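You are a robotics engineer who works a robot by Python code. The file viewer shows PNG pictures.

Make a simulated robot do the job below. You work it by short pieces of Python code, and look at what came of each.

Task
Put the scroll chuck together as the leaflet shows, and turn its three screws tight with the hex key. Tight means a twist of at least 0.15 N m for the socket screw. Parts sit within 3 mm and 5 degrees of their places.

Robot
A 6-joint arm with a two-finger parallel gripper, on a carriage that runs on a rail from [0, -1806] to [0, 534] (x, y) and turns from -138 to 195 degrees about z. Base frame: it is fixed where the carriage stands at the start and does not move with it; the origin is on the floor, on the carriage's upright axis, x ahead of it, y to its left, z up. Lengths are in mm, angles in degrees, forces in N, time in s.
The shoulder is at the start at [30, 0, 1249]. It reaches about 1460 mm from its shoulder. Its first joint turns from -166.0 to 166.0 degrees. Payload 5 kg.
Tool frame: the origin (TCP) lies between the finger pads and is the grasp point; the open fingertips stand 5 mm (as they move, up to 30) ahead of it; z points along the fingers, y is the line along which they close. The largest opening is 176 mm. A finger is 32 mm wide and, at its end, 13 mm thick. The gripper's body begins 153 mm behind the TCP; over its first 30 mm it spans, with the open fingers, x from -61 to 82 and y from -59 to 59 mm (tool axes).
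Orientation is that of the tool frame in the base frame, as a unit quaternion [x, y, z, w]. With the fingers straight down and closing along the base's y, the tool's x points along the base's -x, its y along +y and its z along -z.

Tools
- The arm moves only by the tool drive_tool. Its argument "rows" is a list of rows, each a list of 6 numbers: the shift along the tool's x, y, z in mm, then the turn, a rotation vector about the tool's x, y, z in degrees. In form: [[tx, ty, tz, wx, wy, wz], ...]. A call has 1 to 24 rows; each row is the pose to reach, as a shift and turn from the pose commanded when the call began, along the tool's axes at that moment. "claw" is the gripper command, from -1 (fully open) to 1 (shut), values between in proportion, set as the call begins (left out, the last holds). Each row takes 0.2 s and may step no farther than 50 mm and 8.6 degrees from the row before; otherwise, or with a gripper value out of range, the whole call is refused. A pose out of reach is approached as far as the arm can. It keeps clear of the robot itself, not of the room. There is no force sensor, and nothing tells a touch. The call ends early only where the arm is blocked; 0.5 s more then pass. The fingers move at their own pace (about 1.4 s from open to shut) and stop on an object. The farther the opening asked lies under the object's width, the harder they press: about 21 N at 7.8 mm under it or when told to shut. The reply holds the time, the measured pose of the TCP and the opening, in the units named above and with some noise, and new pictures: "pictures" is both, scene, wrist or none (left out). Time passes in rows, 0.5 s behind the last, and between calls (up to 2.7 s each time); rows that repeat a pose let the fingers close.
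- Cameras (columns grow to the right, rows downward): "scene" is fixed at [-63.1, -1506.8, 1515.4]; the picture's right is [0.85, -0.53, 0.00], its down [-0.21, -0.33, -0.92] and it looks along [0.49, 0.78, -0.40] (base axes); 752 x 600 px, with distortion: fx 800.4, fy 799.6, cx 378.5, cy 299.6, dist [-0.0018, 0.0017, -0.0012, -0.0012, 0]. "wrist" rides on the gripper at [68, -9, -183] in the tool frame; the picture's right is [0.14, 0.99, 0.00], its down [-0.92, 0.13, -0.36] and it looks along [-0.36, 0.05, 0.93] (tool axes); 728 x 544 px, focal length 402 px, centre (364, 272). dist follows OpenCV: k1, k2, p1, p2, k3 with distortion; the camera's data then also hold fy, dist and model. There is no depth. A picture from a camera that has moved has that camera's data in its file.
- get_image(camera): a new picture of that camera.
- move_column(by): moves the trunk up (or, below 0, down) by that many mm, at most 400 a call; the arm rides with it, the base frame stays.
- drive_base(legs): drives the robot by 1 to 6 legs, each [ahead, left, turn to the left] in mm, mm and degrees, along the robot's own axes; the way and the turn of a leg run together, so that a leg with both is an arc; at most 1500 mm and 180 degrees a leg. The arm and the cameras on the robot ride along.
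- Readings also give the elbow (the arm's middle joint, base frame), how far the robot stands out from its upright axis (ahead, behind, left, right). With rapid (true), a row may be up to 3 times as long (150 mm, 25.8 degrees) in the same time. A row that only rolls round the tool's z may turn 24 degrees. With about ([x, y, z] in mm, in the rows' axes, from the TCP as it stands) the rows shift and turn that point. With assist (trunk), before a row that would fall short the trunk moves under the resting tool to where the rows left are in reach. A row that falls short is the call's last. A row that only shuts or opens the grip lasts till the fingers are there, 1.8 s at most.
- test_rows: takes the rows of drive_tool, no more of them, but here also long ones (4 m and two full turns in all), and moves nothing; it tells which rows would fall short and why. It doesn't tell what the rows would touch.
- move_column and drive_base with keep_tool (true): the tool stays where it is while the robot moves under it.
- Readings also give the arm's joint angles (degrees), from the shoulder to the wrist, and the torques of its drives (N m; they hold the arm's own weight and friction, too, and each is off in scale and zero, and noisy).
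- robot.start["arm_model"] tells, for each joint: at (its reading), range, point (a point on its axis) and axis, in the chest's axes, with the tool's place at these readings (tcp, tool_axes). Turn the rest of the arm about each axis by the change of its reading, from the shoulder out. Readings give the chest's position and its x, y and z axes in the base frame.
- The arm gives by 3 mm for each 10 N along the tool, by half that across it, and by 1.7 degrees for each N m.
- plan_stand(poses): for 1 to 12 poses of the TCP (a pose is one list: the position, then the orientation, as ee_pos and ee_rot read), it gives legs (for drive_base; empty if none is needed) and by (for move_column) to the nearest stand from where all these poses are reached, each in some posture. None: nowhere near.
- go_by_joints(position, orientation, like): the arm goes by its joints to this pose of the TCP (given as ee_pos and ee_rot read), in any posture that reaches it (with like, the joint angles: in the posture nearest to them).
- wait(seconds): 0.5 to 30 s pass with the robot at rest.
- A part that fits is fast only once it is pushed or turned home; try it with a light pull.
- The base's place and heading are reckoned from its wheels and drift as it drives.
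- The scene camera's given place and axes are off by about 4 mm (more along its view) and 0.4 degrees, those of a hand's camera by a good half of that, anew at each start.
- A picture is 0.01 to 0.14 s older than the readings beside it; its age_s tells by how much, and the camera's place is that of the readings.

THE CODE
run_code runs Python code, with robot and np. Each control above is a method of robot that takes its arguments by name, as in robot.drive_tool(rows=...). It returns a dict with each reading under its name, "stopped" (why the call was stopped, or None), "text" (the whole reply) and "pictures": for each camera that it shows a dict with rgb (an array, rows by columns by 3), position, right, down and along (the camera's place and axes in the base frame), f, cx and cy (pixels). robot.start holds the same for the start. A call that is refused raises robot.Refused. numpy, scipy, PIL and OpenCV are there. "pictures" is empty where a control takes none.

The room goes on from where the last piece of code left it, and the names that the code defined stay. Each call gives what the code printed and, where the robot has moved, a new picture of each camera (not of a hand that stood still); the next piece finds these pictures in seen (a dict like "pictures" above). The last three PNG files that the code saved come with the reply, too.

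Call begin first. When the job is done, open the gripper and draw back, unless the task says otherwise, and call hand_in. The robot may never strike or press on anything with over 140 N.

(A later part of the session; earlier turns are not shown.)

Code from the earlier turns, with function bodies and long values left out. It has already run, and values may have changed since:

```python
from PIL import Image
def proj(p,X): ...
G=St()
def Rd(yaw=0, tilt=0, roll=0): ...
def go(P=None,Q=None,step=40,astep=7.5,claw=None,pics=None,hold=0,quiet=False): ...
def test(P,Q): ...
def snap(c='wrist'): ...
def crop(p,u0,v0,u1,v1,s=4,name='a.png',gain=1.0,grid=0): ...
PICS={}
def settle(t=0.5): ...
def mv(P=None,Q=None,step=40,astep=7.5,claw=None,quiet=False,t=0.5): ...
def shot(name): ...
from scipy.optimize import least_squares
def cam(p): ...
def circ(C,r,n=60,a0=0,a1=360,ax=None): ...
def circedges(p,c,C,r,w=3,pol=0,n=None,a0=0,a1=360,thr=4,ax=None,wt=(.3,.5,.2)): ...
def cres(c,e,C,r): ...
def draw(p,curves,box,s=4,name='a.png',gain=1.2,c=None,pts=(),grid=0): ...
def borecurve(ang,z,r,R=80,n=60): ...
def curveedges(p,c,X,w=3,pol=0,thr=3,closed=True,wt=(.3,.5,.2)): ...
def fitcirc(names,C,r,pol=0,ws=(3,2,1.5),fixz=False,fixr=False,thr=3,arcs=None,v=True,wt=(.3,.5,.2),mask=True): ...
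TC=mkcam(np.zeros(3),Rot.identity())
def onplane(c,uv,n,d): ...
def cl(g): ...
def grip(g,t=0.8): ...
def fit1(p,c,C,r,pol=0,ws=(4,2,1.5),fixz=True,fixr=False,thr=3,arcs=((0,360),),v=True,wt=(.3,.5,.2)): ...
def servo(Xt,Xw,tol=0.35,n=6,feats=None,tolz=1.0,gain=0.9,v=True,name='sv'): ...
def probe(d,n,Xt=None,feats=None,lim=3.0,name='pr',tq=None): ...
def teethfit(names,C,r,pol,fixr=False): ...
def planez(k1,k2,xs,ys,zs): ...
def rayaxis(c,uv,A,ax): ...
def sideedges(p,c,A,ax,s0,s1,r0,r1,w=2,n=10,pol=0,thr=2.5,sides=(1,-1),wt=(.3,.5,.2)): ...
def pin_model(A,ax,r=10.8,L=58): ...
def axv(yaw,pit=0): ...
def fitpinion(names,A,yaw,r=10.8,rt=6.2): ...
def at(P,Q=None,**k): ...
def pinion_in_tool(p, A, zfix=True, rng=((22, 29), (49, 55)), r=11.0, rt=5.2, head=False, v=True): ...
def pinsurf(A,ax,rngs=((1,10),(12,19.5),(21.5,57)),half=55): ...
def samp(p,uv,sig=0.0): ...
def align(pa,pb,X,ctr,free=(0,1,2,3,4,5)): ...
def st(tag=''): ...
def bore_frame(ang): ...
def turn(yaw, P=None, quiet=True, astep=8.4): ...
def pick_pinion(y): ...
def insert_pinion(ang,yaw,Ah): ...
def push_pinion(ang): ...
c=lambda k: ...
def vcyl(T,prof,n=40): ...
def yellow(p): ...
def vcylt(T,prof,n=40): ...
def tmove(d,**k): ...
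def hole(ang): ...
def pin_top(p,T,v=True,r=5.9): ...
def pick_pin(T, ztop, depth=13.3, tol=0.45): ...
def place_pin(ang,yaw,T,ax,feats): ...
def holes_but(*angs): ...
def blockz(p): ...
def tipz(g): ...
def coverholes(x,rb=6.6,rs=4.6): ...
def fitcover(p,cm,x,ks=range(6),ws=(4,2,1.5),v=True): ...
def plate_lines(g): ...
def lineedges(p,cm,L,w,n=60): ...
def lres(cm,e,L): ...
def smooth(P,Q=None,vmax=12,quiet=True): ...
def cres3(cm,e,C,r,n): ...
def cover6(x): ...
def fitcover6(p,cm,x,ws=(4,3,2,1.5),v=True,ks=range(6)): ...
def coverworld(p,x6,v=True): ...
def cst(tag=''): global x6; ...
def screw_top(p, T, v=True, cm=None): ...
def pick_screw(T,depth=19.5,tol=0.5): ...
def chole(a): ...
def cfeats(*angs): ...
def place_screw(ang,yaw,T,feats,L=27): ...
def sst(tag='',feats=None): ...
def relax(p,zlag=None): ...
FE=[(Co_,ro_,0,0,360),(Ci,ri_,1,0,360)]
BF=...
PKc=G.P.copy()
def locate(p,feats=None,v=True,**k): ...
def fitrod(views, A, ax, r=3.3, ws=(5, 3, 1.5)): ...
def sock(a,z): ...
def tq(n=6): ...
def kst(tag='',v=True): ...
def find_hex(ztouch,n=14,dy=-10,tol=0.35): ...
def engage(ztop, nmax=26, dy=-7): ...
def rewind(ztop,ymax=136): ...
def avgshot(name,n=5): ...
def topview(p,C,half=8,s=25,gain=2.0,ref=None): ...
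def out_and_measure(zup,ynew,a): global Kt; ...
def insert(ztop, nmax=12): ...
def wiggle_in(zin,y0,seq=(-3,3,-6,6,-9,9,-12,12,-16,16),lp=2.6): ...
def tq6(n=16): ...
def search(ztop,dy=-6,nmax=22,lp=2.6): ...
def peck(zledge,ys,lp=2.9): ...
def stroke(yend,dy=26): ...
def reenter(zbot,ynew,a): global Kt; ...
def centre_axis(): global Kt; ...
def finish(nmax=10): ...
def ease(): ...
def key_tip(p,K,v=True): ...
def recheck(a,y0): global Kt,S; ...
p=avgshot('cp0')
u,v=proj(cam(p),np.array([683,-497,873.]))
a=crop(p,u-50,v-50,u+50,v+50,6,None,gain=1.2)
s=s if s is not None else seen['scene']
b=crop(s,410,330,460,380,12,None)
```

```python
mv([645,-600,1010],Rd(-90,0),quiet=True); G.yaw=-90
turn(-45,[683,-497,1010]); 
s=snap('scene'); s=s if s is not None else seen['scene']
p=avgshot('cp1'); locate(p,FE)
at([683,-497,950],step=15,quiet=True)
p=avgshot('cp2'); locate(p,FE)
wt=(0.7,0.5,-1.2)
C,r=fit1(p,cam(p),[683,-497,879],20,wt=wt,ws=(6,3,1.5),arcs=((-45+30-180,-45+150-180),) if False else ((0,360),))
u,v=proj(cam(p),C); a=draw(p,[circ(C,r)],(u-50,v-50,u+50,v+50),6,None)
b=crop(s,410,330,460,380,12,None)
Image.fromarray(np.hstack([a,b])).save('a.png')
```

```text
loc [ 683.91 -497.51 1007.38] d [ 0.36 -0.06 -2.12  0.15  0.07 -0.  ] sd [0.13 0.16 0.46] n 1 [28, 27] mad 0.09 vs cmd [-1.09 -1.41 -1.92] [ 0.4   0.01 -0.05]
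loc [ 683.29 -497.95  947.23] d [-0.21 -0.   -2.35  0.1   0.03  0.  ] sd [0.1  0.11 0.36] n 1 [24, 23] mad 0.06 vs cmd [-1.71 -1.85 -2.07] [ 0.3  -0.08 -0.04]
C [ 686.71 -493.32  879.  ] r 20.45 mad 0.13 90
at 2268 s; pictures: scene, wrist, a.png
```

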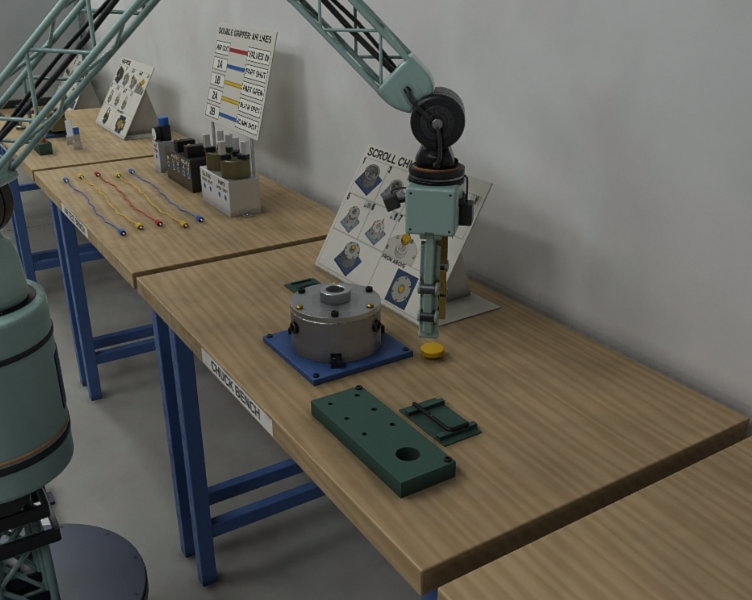

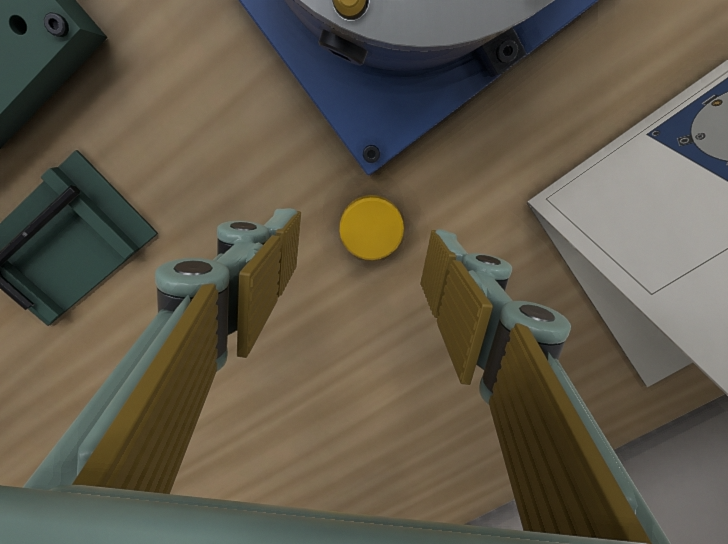

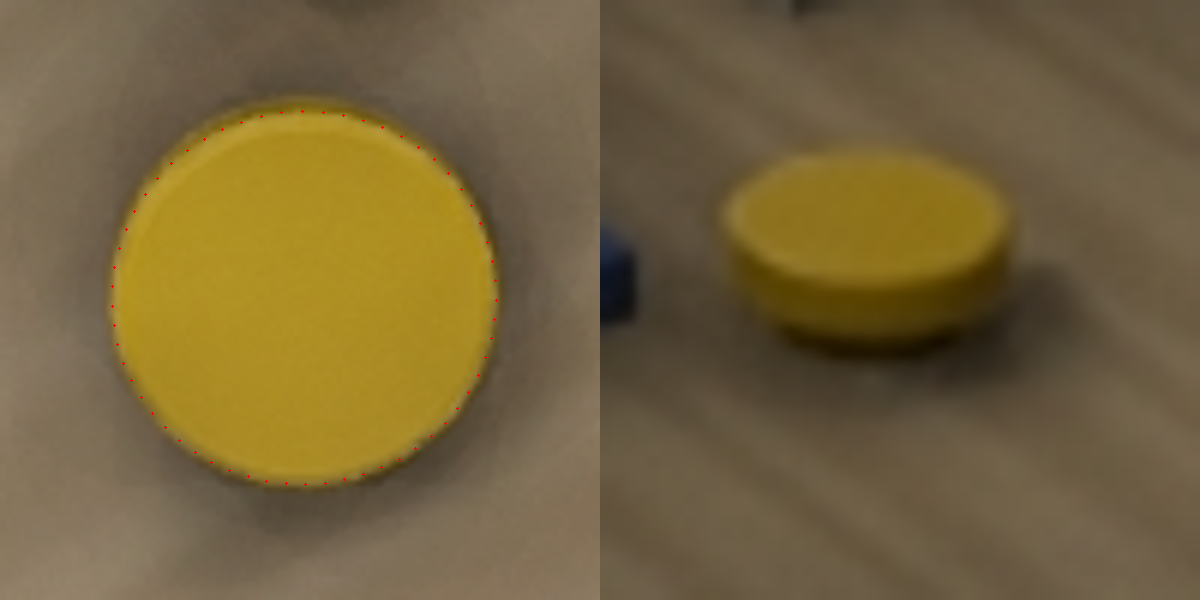

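```python
Ct,rt=fitcirc(['cp0','cp1','cp2'],[686.7,-493.3,878],20.5,wt=wt,arcs='far',ws=(4,2,1.5))
p=PICS['cp0']; c0=cam(p); m=np.degrees(np.arctan2(*(Ct-c0['position'])[1::-1]))+180
best=None
for z0 in (866,868,870):
    e=circedges(p,c0,np.r_[Ct[:2],z0],rt,w=4,a0=m-60,a1=m+60,wt=wt,thr=3)
    s_=least_squares(lambda z:cres(c0,e,np.r_[Ct[:2],z],rt),[z0],loss='cauchy',f_scale=.3); print(z0,s_.x,np.median(np.abs(s_.fun)))
zb=s_.x[0]
ims=[]
for n in ('cp0','cp2'):
    p=PICS[n]; u,v=proj(cam(p),Ct); ims.append(draw(p,[circ(Ct,rt),circ(np.r_[Ct[:2],zb],rt),circ(np.r_[Ct[:2],860.5],16)],(u-50,v-45,u+50,v+55),6,None))
Image.fromarray(np.hstack(ims)).save('a.png')
print([ (g,tipz(g)) for g in (30,40,42,54,60,70)])
```

```text
C [ 687.44 -493.72  876.66] r 20.5 mad 0.12 272
866 [866.77] 0.30085784702874696
868 [866.76] 0.30386377416792865
870 [815.21] 2.2501772399421265
[(30, np.float64(30.158675424175073)), (40, np.float64(30.71464285639881)), (42, np.float64(30.790442358108862)), (54, np.float64(31.0)), (60, np.float64(30.947658490502235)), (70, np.float64(30.627098514430585))]
at 2268 s; pictures: a.png
```

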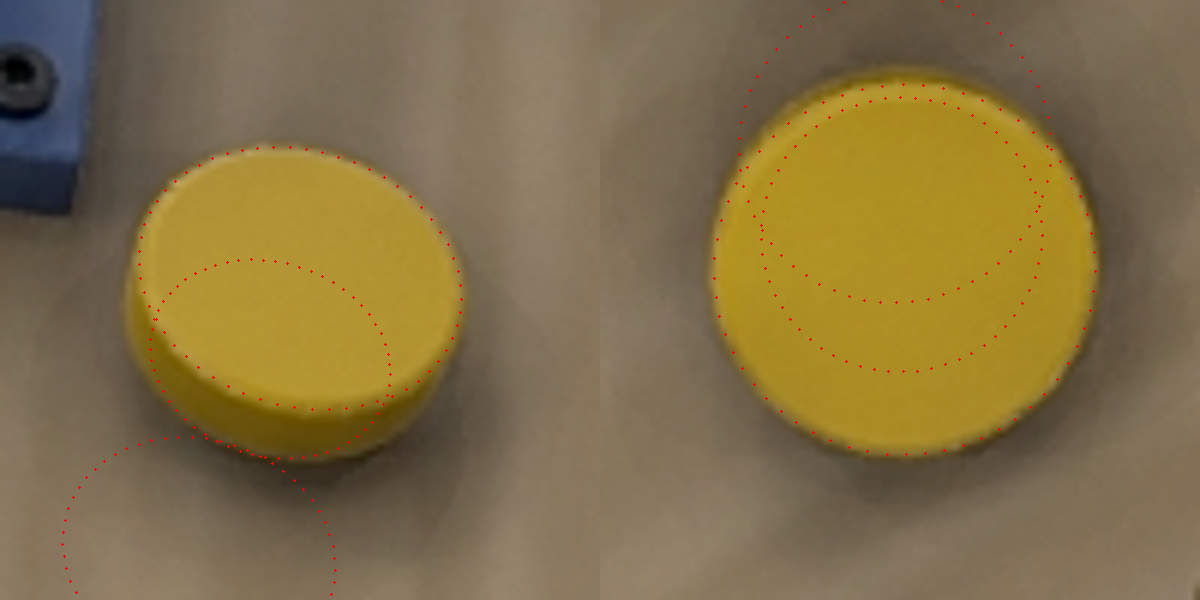

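```python
CAP=np.array([687.2,-493.6,876.66])
grip(58,0.8)
at([CAP[0],CAP[1],920],step=15,quiet=True)
p=avgshot('cp3'); locate(p,FE)
C3,r3=fit1(p,cam(p),CAP,20.5,wt=wt,ws=(3,2,1.5),arcs=((-45-80,-45+80),))
servo([0,0,0],[C3[0],C3[1],900.6],tol=0.6,tolz=0.7,n=1,feats=FE)
mv(G.P+[0,0,-15],step=6,quiet=True)
servo([0,0,0],[C3[0],C3[1],900.6],tol=0.6,tolz=0.7,n=6,gain=0.8,feats=FE)
p=avgshot('cp4'); locate(p,FE)
s=snap('scene'); s=s if s is not None else seen['scene']
crop(s,400,315,470,375,10,'a.png')
```

```text
gap 57.9
loc [ 688.11 -493.66  919.69] d [ 0.07  1.35 -0.13  0.01 -0.   -0.01] sd [0.14 0.13 0.79] n 0 [20, 21] mad 0.04 vs cmd [-1.09 -0.96  0.39] [ 0.23 -0.07 -0.08]
C [ 688.36 -494.29  876.66] r 19.96 mad 0.27 87
servo 0 err [  0.25  -0.63 -19.09] rerr [ 0.23 -0.07 -0.07] cmd [ 689.2 -492.7  919.3]
servo 0 err [ 0.58 -0.96 -5.6 ] rerr [ 0.25 -0.06 -0.03] cmd [ 689.2 -492.7  904.3]
servo 1 err [ 1.    0.1  -0.34] rerr [ 0.27 -0.1  -0.07] cmd [ 689.67 -493.47  901.1 ]
servo 2 err [-0.35 -0.43 -1.15] rerr [ 0.28 -0.06 -0.02] cmd [ 690.47 -493.39  901.1 ]
servo 3 err [-0.37 -0.41 -0.17] rerr [ 0.27 -0.1  -0.02] cmd [ 690.19 -493.73  900.18]
loc [ 688.71 -493.88  900.77] d [-0.88 -0.11 -0.09 -0.    0.   -0.03] sd [0.13 0.12 0.79] n 0 [19, 20] mad 0.04 vs cmd [-1.48 -0.15  0.59] [ 0.27 -0.1  -0.03]
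at 2275 s; pictures: scene, wrist, a.png
```

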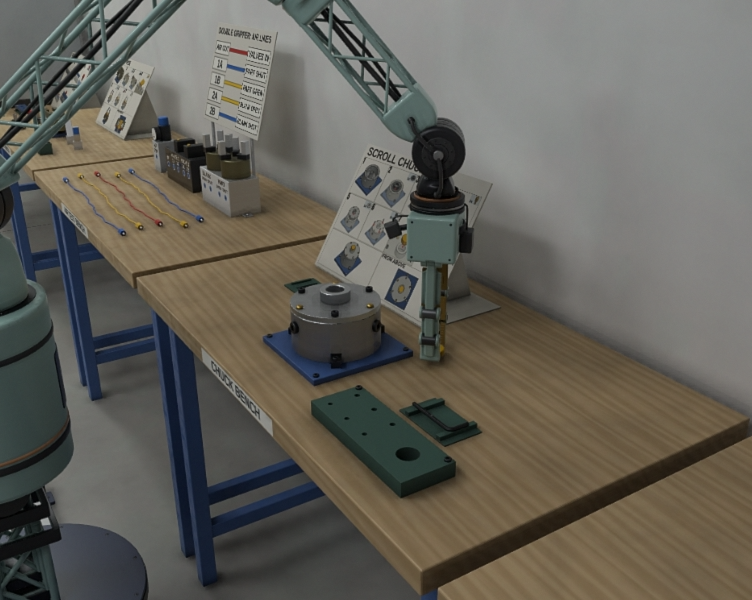

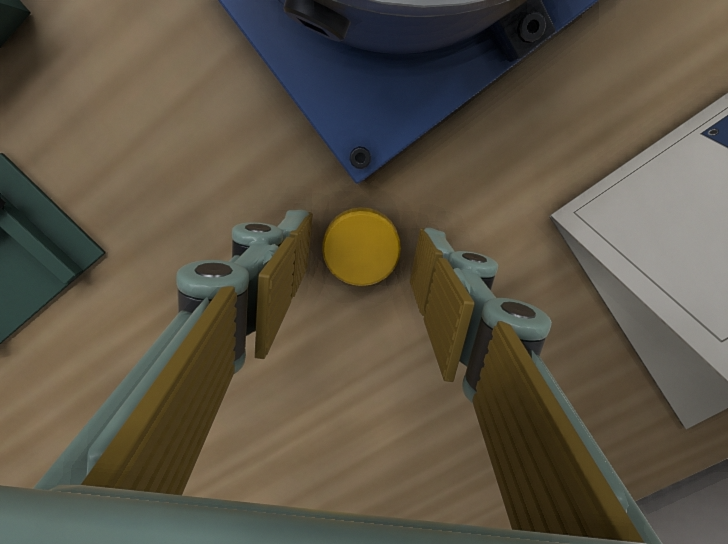

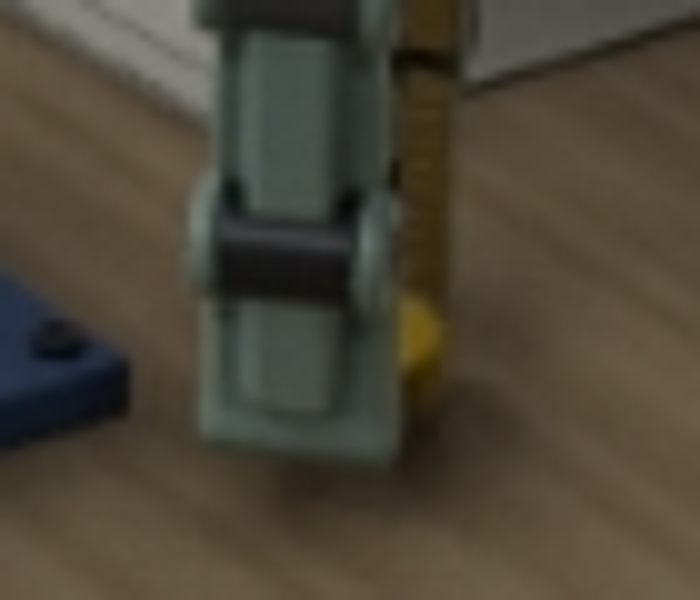

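```python
grip(44,0.6); grip(33,1.2)
p=avgshot('cp5'); locate(p,FE)
mv(G.P+[0,0,20],step=8,quiet=True); mv(G.P+[0,0,120],quiet=True)
turn(45,[640,-470,1050]); print(G.last['finger_gap'])
p=avgshot('cp6'); locate(p,FE)
Cc,rc=fit1(p,TC,[0,0,22.5],20.5,wt=wt,ws=(3,2,1.5),arcs=((-50,50),(130,230)),fixz=False,fixr=True)
s=snap('scene'); s=s if s is not None else seen['scene']
u,v=proj(TC,Cc); a=draw(p,[circ(Cc,rc)],(u-60,v-60,u+60,v+60),6,None,c=TC)
u,v=proj(s,np.array([640,-470,1025.])); b=crop(s,u-30,v-30,u+30,v+30,12,None,gain=1.2)
Image.fromarray(np.hstack([a,b])).save('a.png')
```

```text
gap 43.4
gap 41.4
loc [ 688.67 -493.88  900.97] d [-0.85 -0.09 -0.09 -0.    0.   -0.03] sd [0.13 0.12 0.79] n 0 [20, 20] mad 0.05 vs cmd [-1.52 -0.16  0.79] [ 0.27 -0.09 -0.03]
41.4
loc [ 639.96 -469.6  1050.75] d [-0.31 -1.26  0.61  0.08  0.07  0.03] sd [0.15 0.13 0.22] n 2 [17] mad 0.13 vs cmd [-2.04 -0.5   1.45] [ 0.32  0.22 -0.31]
C [-1.71 -0.38 29.78] r 20.5 mad 0.25 139
at 2285 s; pictures: scene, wrist, a.png
```

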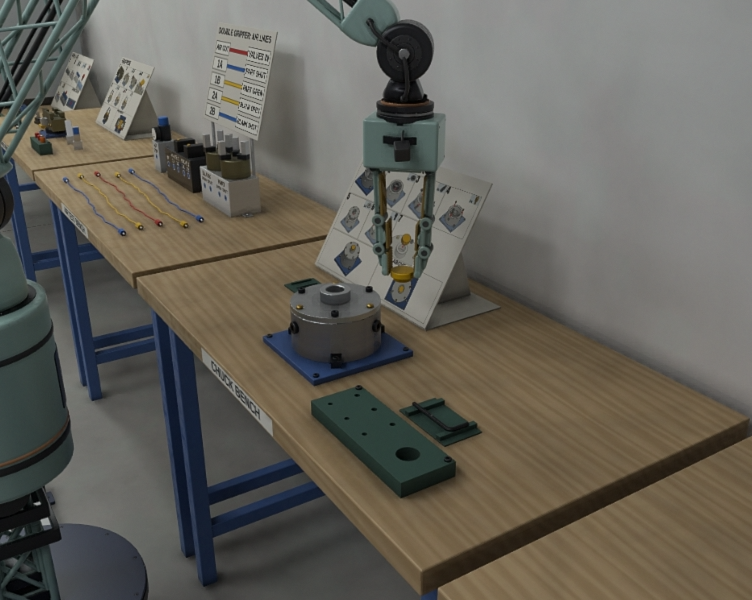

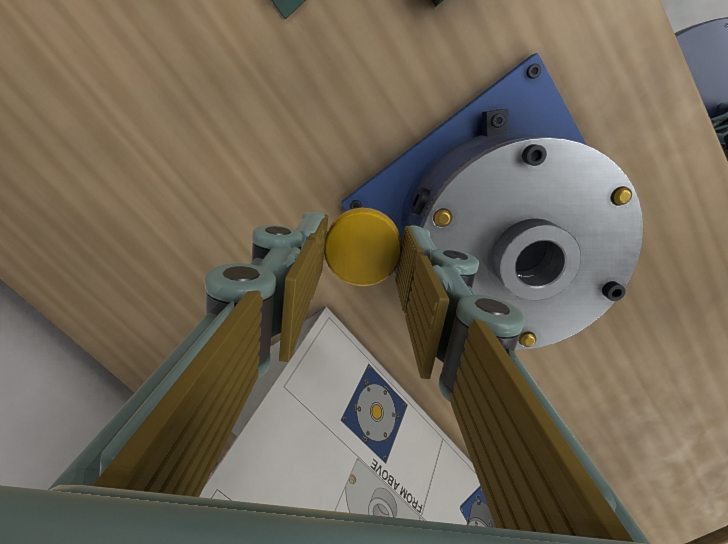

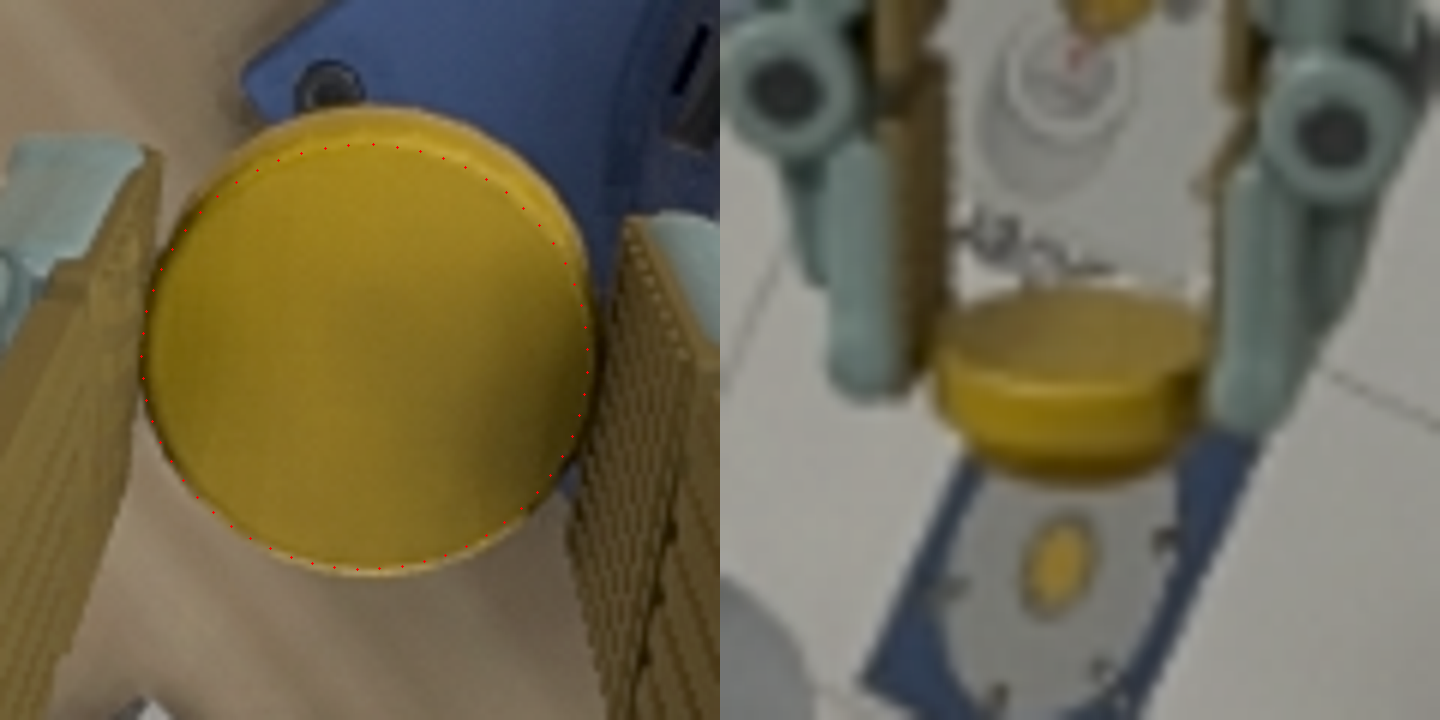

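```python
p=PICS['cp6']
def capfit(p,zt=23.5,r=20.8,x=(0,0),v=True):
    x=np.array([x[0],x[1],zt])
    for w in (3,2,1.5):
        e1=circedges(p,TC,[x[0],x[1],x[2]],r,w=w,a0=125,a1=235,wt=wt,thr=3,pol=-1)
        e2=circedges(p,TC,[x[0],x[1],x[2]+9.5],r,w=w,a0=-45,a1=45,wt=wt,thr=3,pol=-1)
        s=least_squares(lambda x:np.r_[cres(TC,e1,x,r),cres(TC,e2,x+[0,0,9.5],r),(x[2]-zt)/1.0],x,loss='cauchy',f_scale=.3); x=s.x
    if v: print(x,len(e1),len(e2),np.median(np.abs(s.fun)))
    return x,e1,e2
for r_ in (20.5,20.8,21):
    X,e1,e2=capfit(p,r=r_)
X,e1,e2=capfit(p)
u,v=proj(TC,X); draw(p,[circ(X,20.8),circ(X+[0,0,9.5],20.8)],(u-60,v-60,u+60,v+60),7,'a.png',c=TC,pts=[e1,e2])
print(FE)
```

```text
[ 1.51 -0.04 21.35] 90 90 0.13475343106775411
[ 0.62  0.07 24.14] 90 90 0.13322870607535395
[ 0.    0.15 26.06] 90 90 0.13471332234636482
[ 0.62  0.07 24.14] 90 90 0.13322870607535395
[(array([ 559.8 , -375.97,  957.2 ]), np.float64(80.11008622535162), 0, 0, 360), (array([ 559.82, -376.04,  976.2 ]), np.float64(16.43219780119839), 1, 0, 360)]
at 2285 s; pictures: a.png
```

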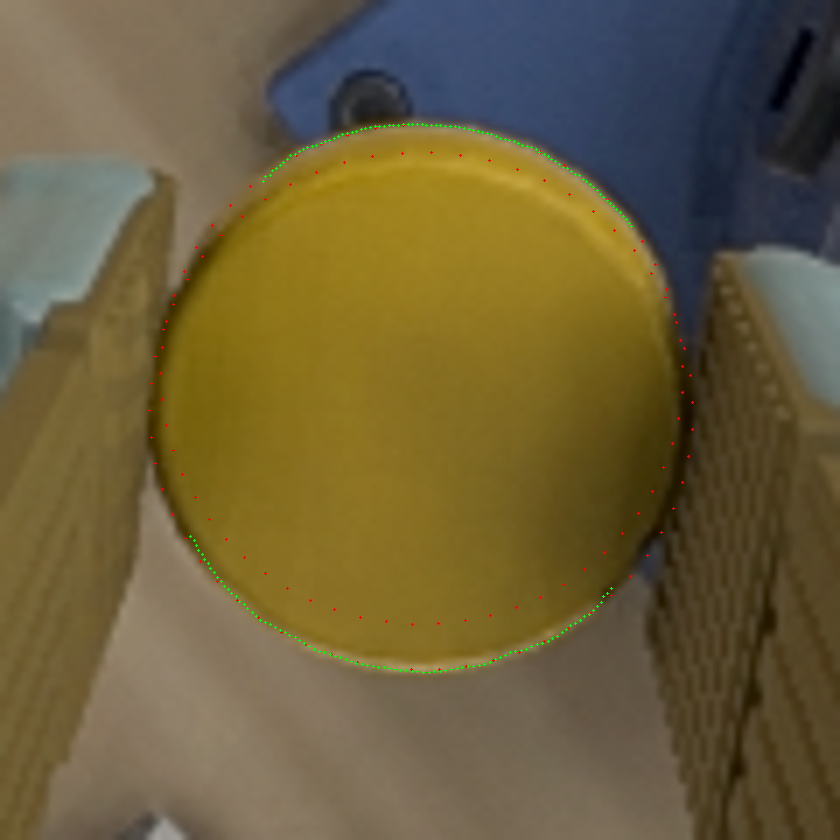

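```python
PL=np.array([0.6,0.05,40.3]); HUB=np.array([559.75,-375.95,976.2])
turn(0,[HUB[0],HUB[1],1050])
at([HUB[0],HUB[1],1026],step=10,quiet=True)
FR=FE[:1]
servo(PL,HUB+[0,0,3],tol=0.4,tolz=1.0,n=7,gain=0.7,feats=FR)
for i in range(14):
    p=shot('pr'); P,Q=locate(p,FR,v=False); e=P+Q.apply(PL)-HUB; l=(P-G.P)[2]
    print(i,'plug-hub',e,'lag',round(l,2),np.array(G.last['joint torques'])[[1,3,5]],G.last['finger_gap'])
    if l>3.3: break
    d=np.clip(-e[:2]*0.5,-.35,.35) if e[2]>-0.5 else np.zeros(2)
    mv(G.P+np.r_[d,-1.0],quiet=True)
s=snap('scene'); s=s if s is not None else seen['scene']
crop(s,305,260,365,315,12,'a.png')
```

```text
servo 0 err [ 1.08  0.54 -6.59] rerr [-0.02  0.01  0.13] cmd [ 561.75 -375.05 1025.3 ]
servo 1 err [ 1.07  0.54 -3.64] rerr [-0.03  0.    0.11] cmd [ 562.5  -374.67 1022.5 ]
servo 2 err [-0.33  0.23 -1.42] rerr [-0.03 -0.    0.11] cmd [ 563.25 -374.29 1019.95]
servo 3 err [-0.01 -1.11 -0.48] rerr [-0.02 -0.01  0.1 ] cmd [ 563.02 -374.13 1018.96]
servo 4 err [-0.37  0.24 -0.5 ] rerr [-0.03 -0.02  0.11] cmd [ 563.01 -374.9  1018.96]
servo 5 err [-0.36  0.28 -0.5 ] rerr [-0.03 -0.02  0.1 ] cmd [ 562.75 -374.74 1018.96]
servo 6 err [ 0.44 -0.28 -0.47] rerr [-0.04  0.    0.1 ] cmd [ 562.5  -374.54 1018.96]
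0 plug-hub [-0.44  0.28  3.45] lag 0.99 [-49.94 -20.01   0.17] 41.4
1 plug-hub [-0.32  0.19  2.18] lag 0.72 [-50.52 -19.15   0.02] 41.4
2 plug-hub [-0.32  0.18  2.2 ] lag 1.74 [-50.28 -20.02   0.17] 41.4
3 plug-hub [ 0.55 -0.31  0.09] lag 0.63 [-50.33 -19.84   0.3 ] 41.4
4 plug-hub [ 0.45 -0.2  -0.91] lag 0.63 [-49.71 -19.5   -0.1 ] 41.4
5 plug-hub [ 0.47 -0.21 -0.93] lag 1.61 [-50.53 -19.14  -0.06] 41.4
6 plug-hub [ 0.63  0.36 -2.14] lag 1.4 [-50.07 -19.25   0.01] 41.4
7 plug-hub [ 0.61  0.29 -3.26] lag 1.28 [-51.   -19.42   0.3 ] 41.4
8 plug-hub [ 0.56  0.27 -4.25] lag 1.29 [-50.12 -18.96   0.21] 41.4
9 plug-hub [ 0.55  0.24 -5.35] lag 1.18 [-49.79 -18.86   0.19] 41.4
10 plug-hub [ 0.09  0.07 -5.8 ] lag 1.73 [-49.78 -18.75   0.11] 41.4
11 plug-hub [ 0.09  0.06 -5.82] lag 2.72 [-47.72 -17.39  -0.29] 41.4
12 plug-hub [ 0.1   0.07 -5.83] lag 3.7 [-44.45 -16.57  -0.44] 41.4
at 2306 s; pictures: scene, wrist, a.png
```

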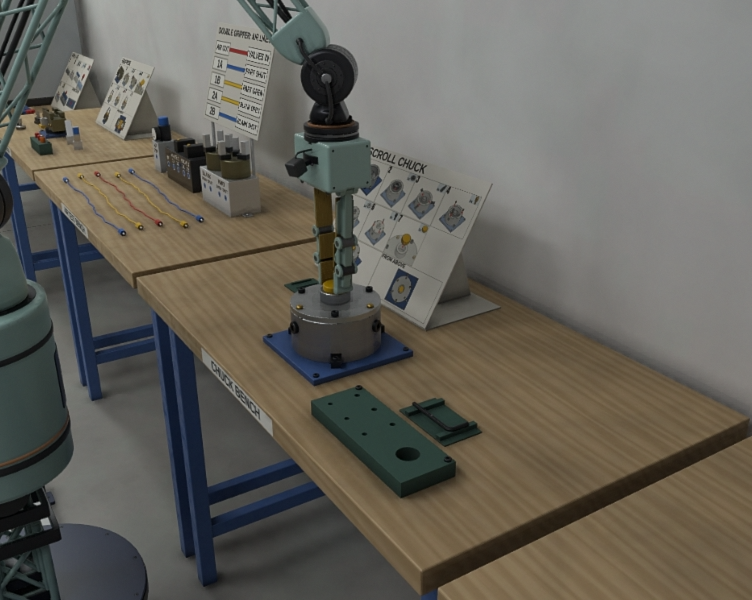

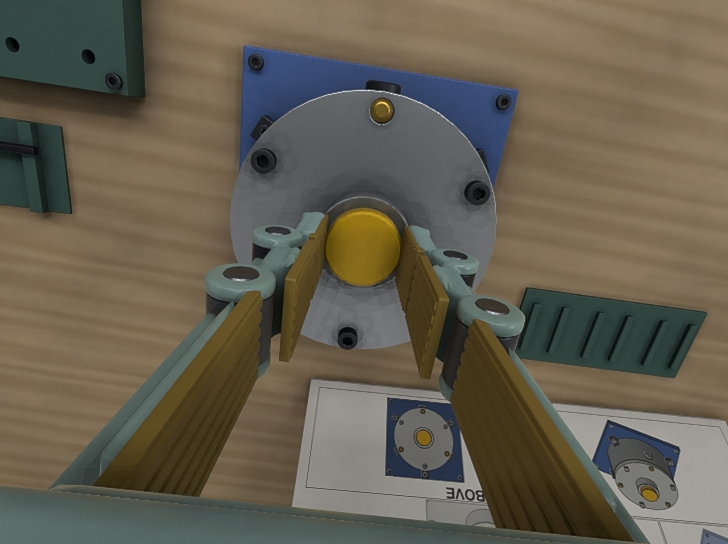

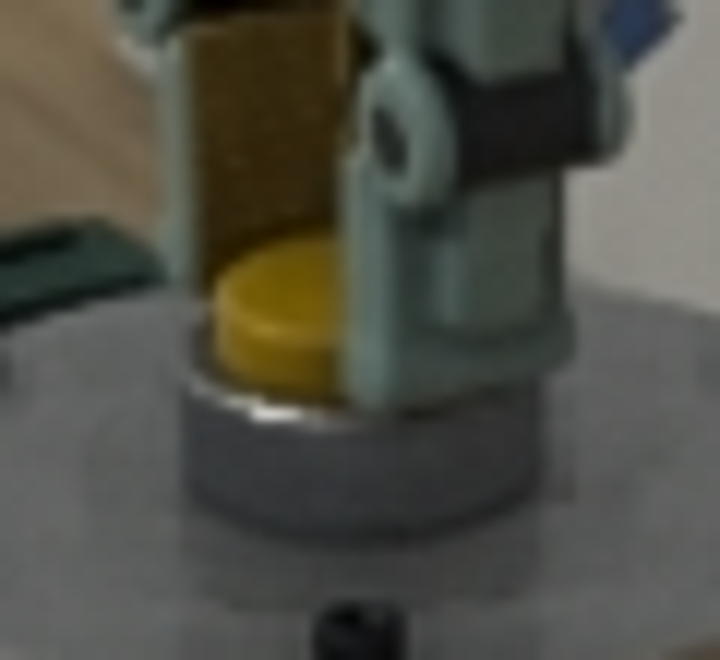

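```python
probe([0,0,-1],2,Xt=PL,feats=FR,lim=5)
mv(G.P+[0,0,4],step=2,quiet=True); p=shot('pr'); P,Q=locate(p,FR,v=False); print(P+Q.apply(PL)-HUB,(P-G.P)[2])
grip(60,1.0)
mv(G.P+[0,0,25],step=10,quiet=True)
p=avgshot('cp7'); locate(p,FR)
go(claw=cl(8),hold=0,quiet=True); settle(1.2); print(G.last['finger_gap'],tipz(8))
s=snap('scene'); s=s if s is not None else seen['scene']; SC7=s
crop(s,305,260,365,315,12,'a.png')
```

```text
0 X [ 559.85 -375.86  970.41] lag 4.75 rerr [-0.02  0.02  0.15] tq [ -3.42 -43.98 -15.79   0.88  -0.42  -0.38] 41.4
1 X [ 559.85 -375.88  970.38] lag 5.72 rerr [ 0.05 -0.02  0.19] tq [ -1.41 -41.32 -15.3    0.53  -0.53  -0.32] 41.4
[ 0.09  0.07 -5.82] 1.7161445581255066
gap 59.6
loc [ 561.39 -376.62 1034.31] d [-0.45 -0.1  -0.61  0.08 -0.04 -0.03] sd [0.09 0.1  0.09] n 1 [40, 18, 14] mad 0.07 vs cmd [-1.37 -1.91  0.34] [0.07 0.01 0.2 ]
7.7 27.867363901598807
at 2314 s; pictures: scene, wrist, a.png
```

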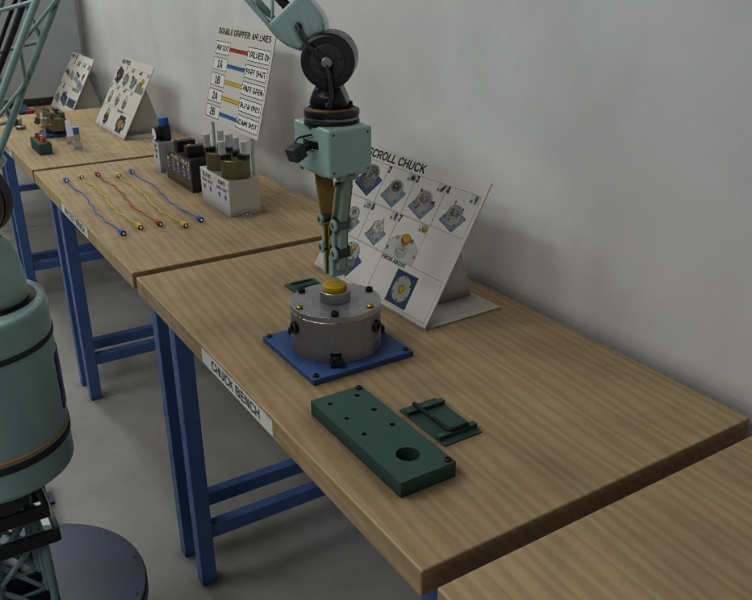

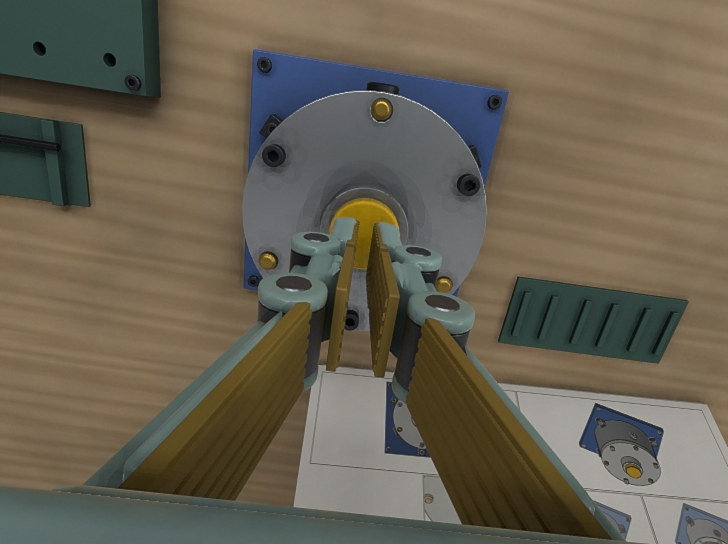

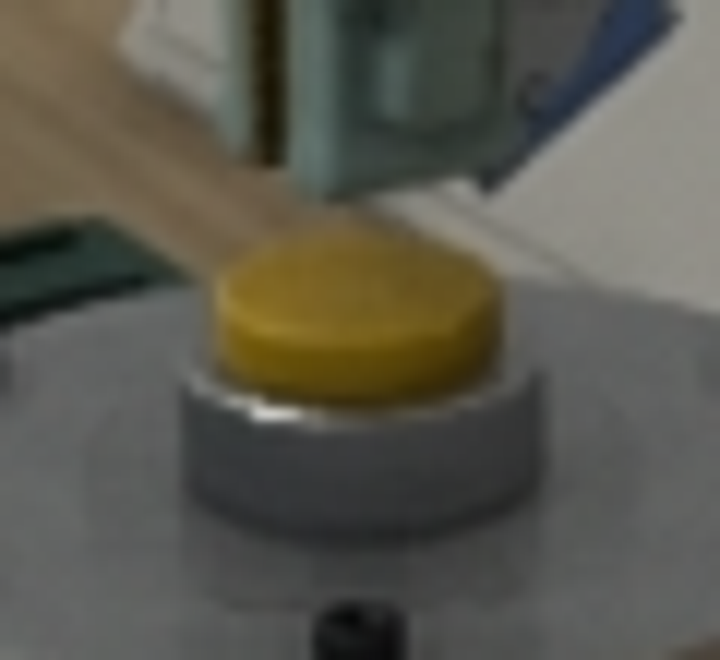

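```python
mv(G.P+[-1.2,0.5,-15],step=6,quiet=True)
probe([0,0,-1.5],11,Xt=np.array([0,0,tipz(8)]),feats=FR,lim=9.5)
mv(G.P+[0,0,12],step=3,quiet=True); mv(G.P+[0,0,20],quiet=True)
s=snap('scene'); s=s if s is not None else seen['scene']
Image.fromarray(np.hstack([crop(SC7,305,260,365,315,10,None),crop(s,305,260,365,315,10,None)])).save('a.png')
```

```text
0 X [ 559.66 -375.65  991.3 ] lag 1.7 rerr [ 0.06 -0.02  0.21] tq [ -0.69 -50.09 -19.85   0.34   0.13  -0.29] 7.7
1 X [ 559.66 -375.64  989.69] lag 1.59 rerr [ 0.07 -0.01  0.2 ] tq [ -0.3  -50.29 -19.65   0.36   0.2   -0.41] 7.7
2 X [ 559.62 -375.6   988.25] lag 1.65 rerr [0.07 0.   0.2 ] tq [ -0.24 -49.74 -18.61   0.35   0.26  -0.42] 7.7
3 X [ 559.53 -375.59  987.74] lag 2.65 rerr [ 0.08 -0.04  0.2 ] tq [ -0.75 -48.81 -17.76   0.3    0.16  -0.49] 7.7
4 X [ 559.53 -375.59  987.72] lag 4.12 rerr [ 0.07 -0.06  0.2 ] tq [ -0.55 -46.93 -17.58   0.33   0.17  -0.52] 7.7
5 X [ 559.53 -375.6   987.69] lag 5.59 rerr [ 0.06 -0.07  0.2 ] tq [ -0.03 -43.1  -16.06   0.37  -0.14  -0.42] 7.7
6 X [ 559.54 -375.61  987.66] lag 7.06 rerr [ 0.05 -0.08  0.2 ] tq [ -0.05 -39.7  -14.25   0.35  -0.34  -0.42] 7.7
7 X [ 559.53 -375.61  987.65] lag 8.55 rerr [ 0.05 -0.09  0.2 ] tq [ -1.   -37.66 -14.46   0.39  -0.46  -0.44] 7.7
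8 X [ 559.55 -375.61  987.58] lag 9.99 rerr [ 0.02 -0.09  0.19] tq [ -1.26 -35.2  -11.22   0.27  -0.73  -0.53] 7.7
9 X [ 559.56 -375.66  987.6 ] lag 11.5 rerr [ 0.02 -0.1   0.18] tq [ -0.95 -33.17 -11.39   0.42  -0.84  -0.41] 7.7
contact
at 2328 s; pictures: scene, wrist, a.png
```

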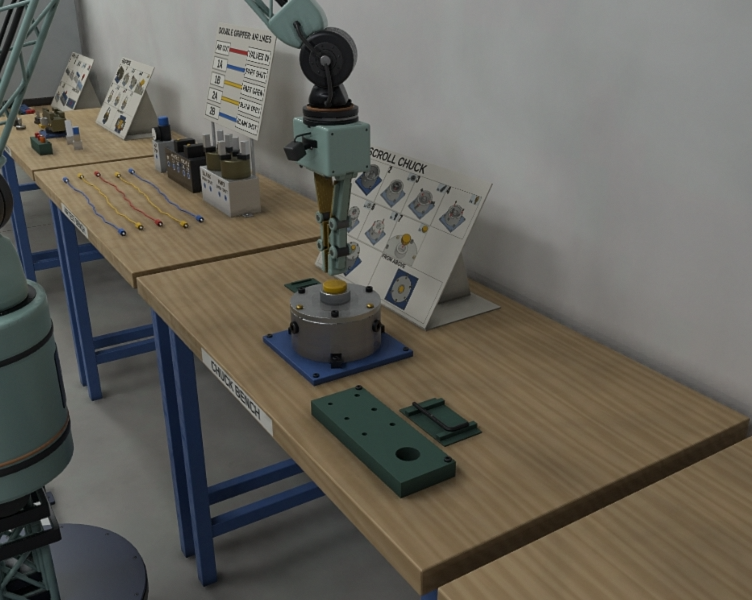

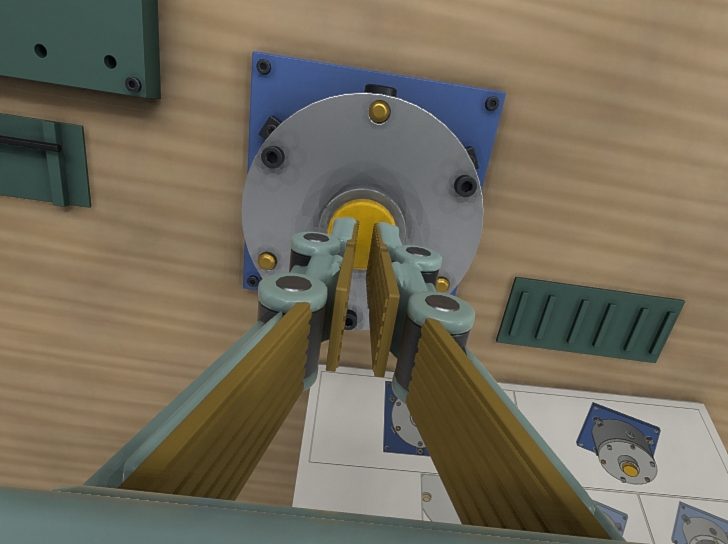

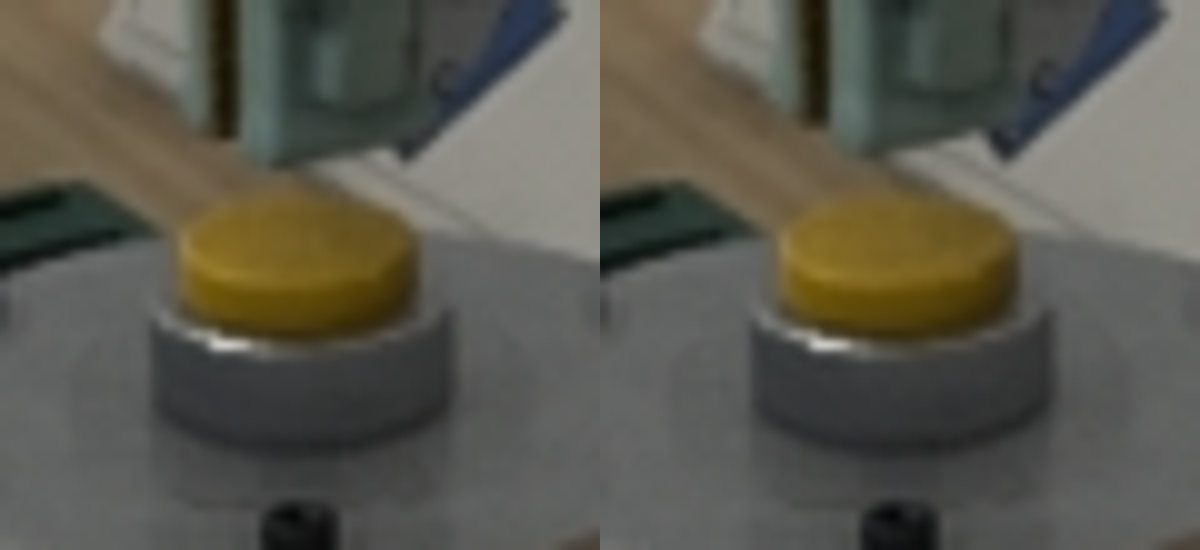

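```python
mv(G.P+[0,0,40],quiet=True); grip(110,1.2)
turn(90,[560,-490,1080])
print(test([562,-485,1030],Rd(90,45))['text'])
mv([562,-485,1080],Rd(90,45),quiet=True); mv([562,-485,1030],step=20,quiet=True)
p=avgshot('fin0'); locate(p,FR)
u,v=proj(cam(p),np.array([559.7,-376,950.]))
crop(p,u-135,v-80,u+135,v+125,4,'a.png',gain=1.3)
cv=[circ([559.75,-375.95,976.2],20.8,40),circ([559.75,-375.95,986.7],20.8,40)]+[circ(sock(a,958.2),6.5,16) for a in (0,120,240)]+[circ(sock(a,966.2),6.2,16) for a in (0,120,240)]
draw(p,cv,(u-115,v-70,u+115,v+50),6,'b.png',gain=1.3)
```

```text
gap 109.9
every row is in reach
every row is in reach
loc [ 560.45 -486.93 1031.49] d [ 0.17 -1.17  0.29 -0.09  0.08 -0.  ] sd [0.13 0.13 0.12] n 1 [27, 23] mad 0.08 vs cmd [-1.55 -1.93  1.49] [0.01 0.28 0.08]
at 2338 s; pictures: scene, wrist, a.png, b.png
```

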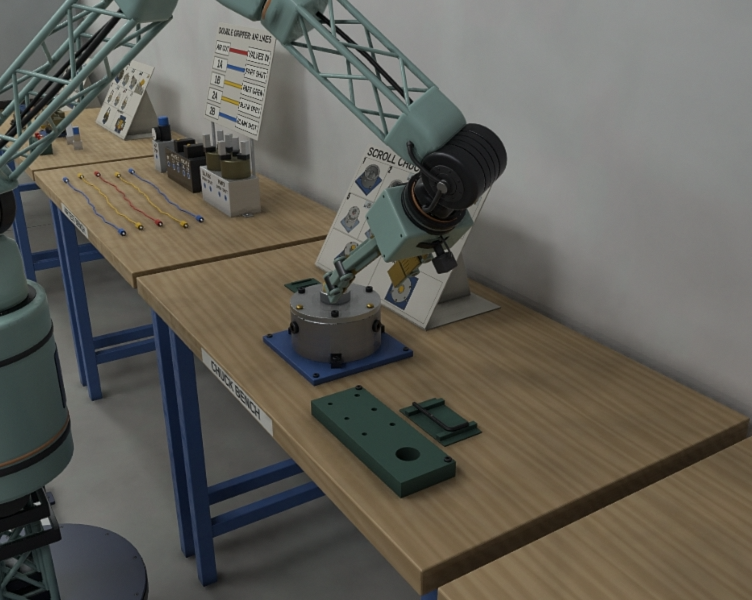

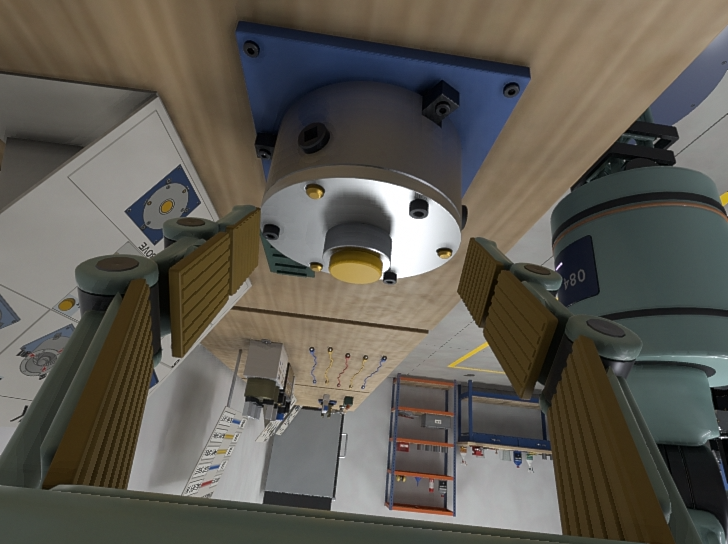

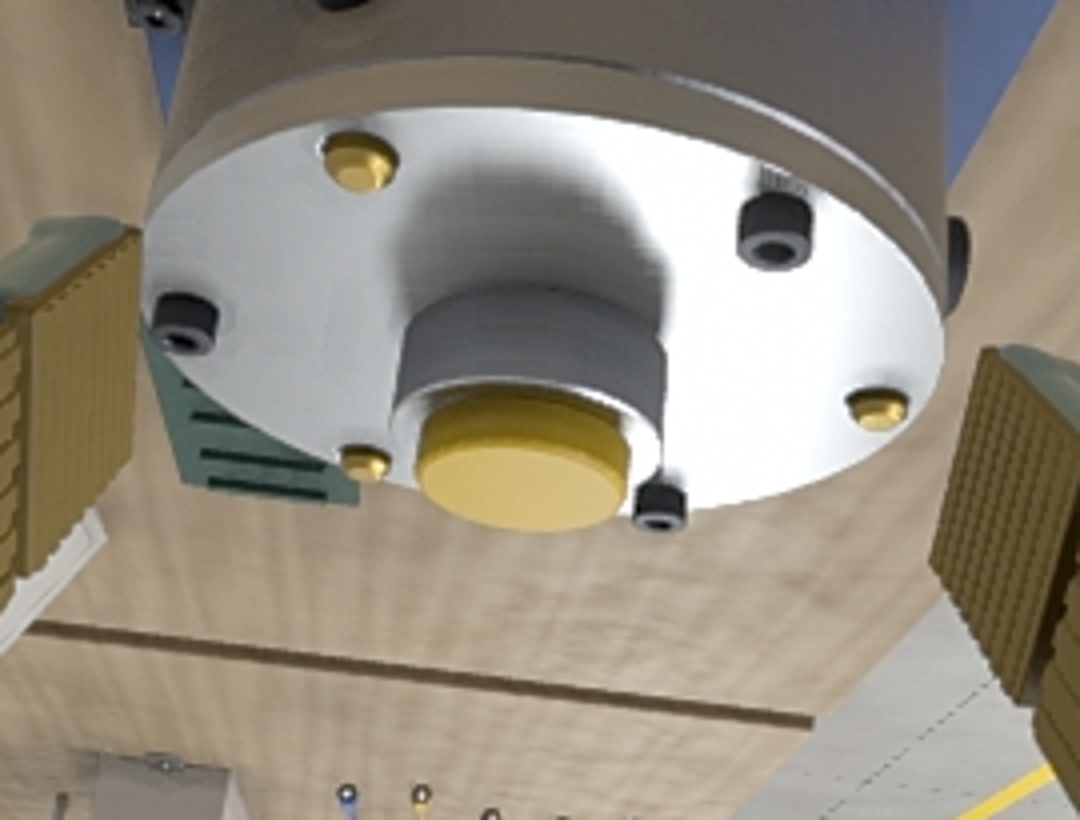

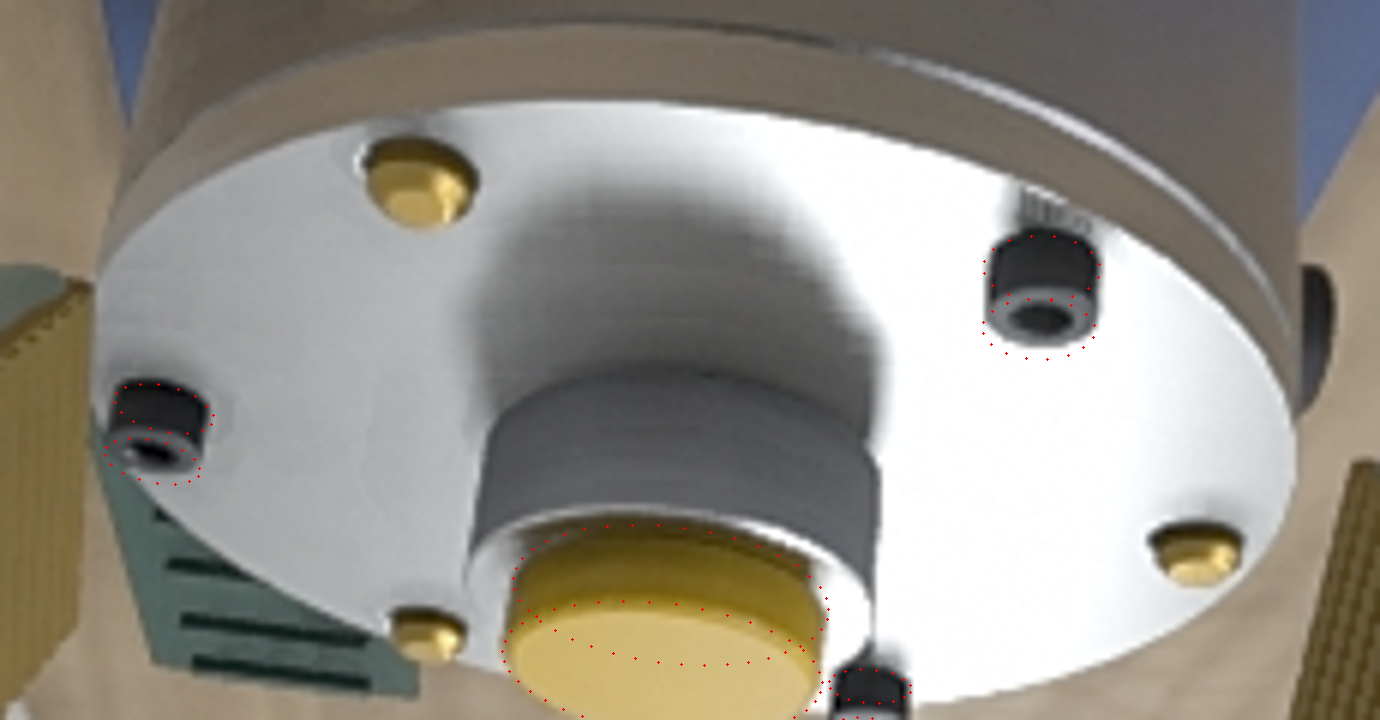

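```python
mv([562,-485,1090],step=20,quiet=True); mv([562,-470,1110],Rd(90,0),quiet=True); G.yaw=90
grip(176,1.2)
turn(0,[628,-376,1075])
p=avgshot('fin1'); locate(p,FR)
u,v=proj(cam(p),np.array([559.7,-376,958.]))
a=crop(p,u-140,v-120,u+140,v+160,3,'a.png',gain=1.2)
turn(0,[480,-450,1150])
mv(G.P,Rd(0,0),quiet=True)
turn(-90); turn(-180,[520,-290,1130])
p=avgshot('fin2'); crop(p,100,0,628,330,3,'b.png',gain=1.1)
```

```text
gap 175.8
loc [ 627.24 -376.7  1074.04] d [ 0.02 -0.55  0.42  0.13  0.02 -0.04] sd [0.13 0.12 0.11] n 1 [25, 25, 24] mad 0.07 vs cmd [-2.76 -1.6  -0.26] [ 0.34  0.18 -0.05]
at 2355 s; pictures: scene, wrist, a.png, b.png
```

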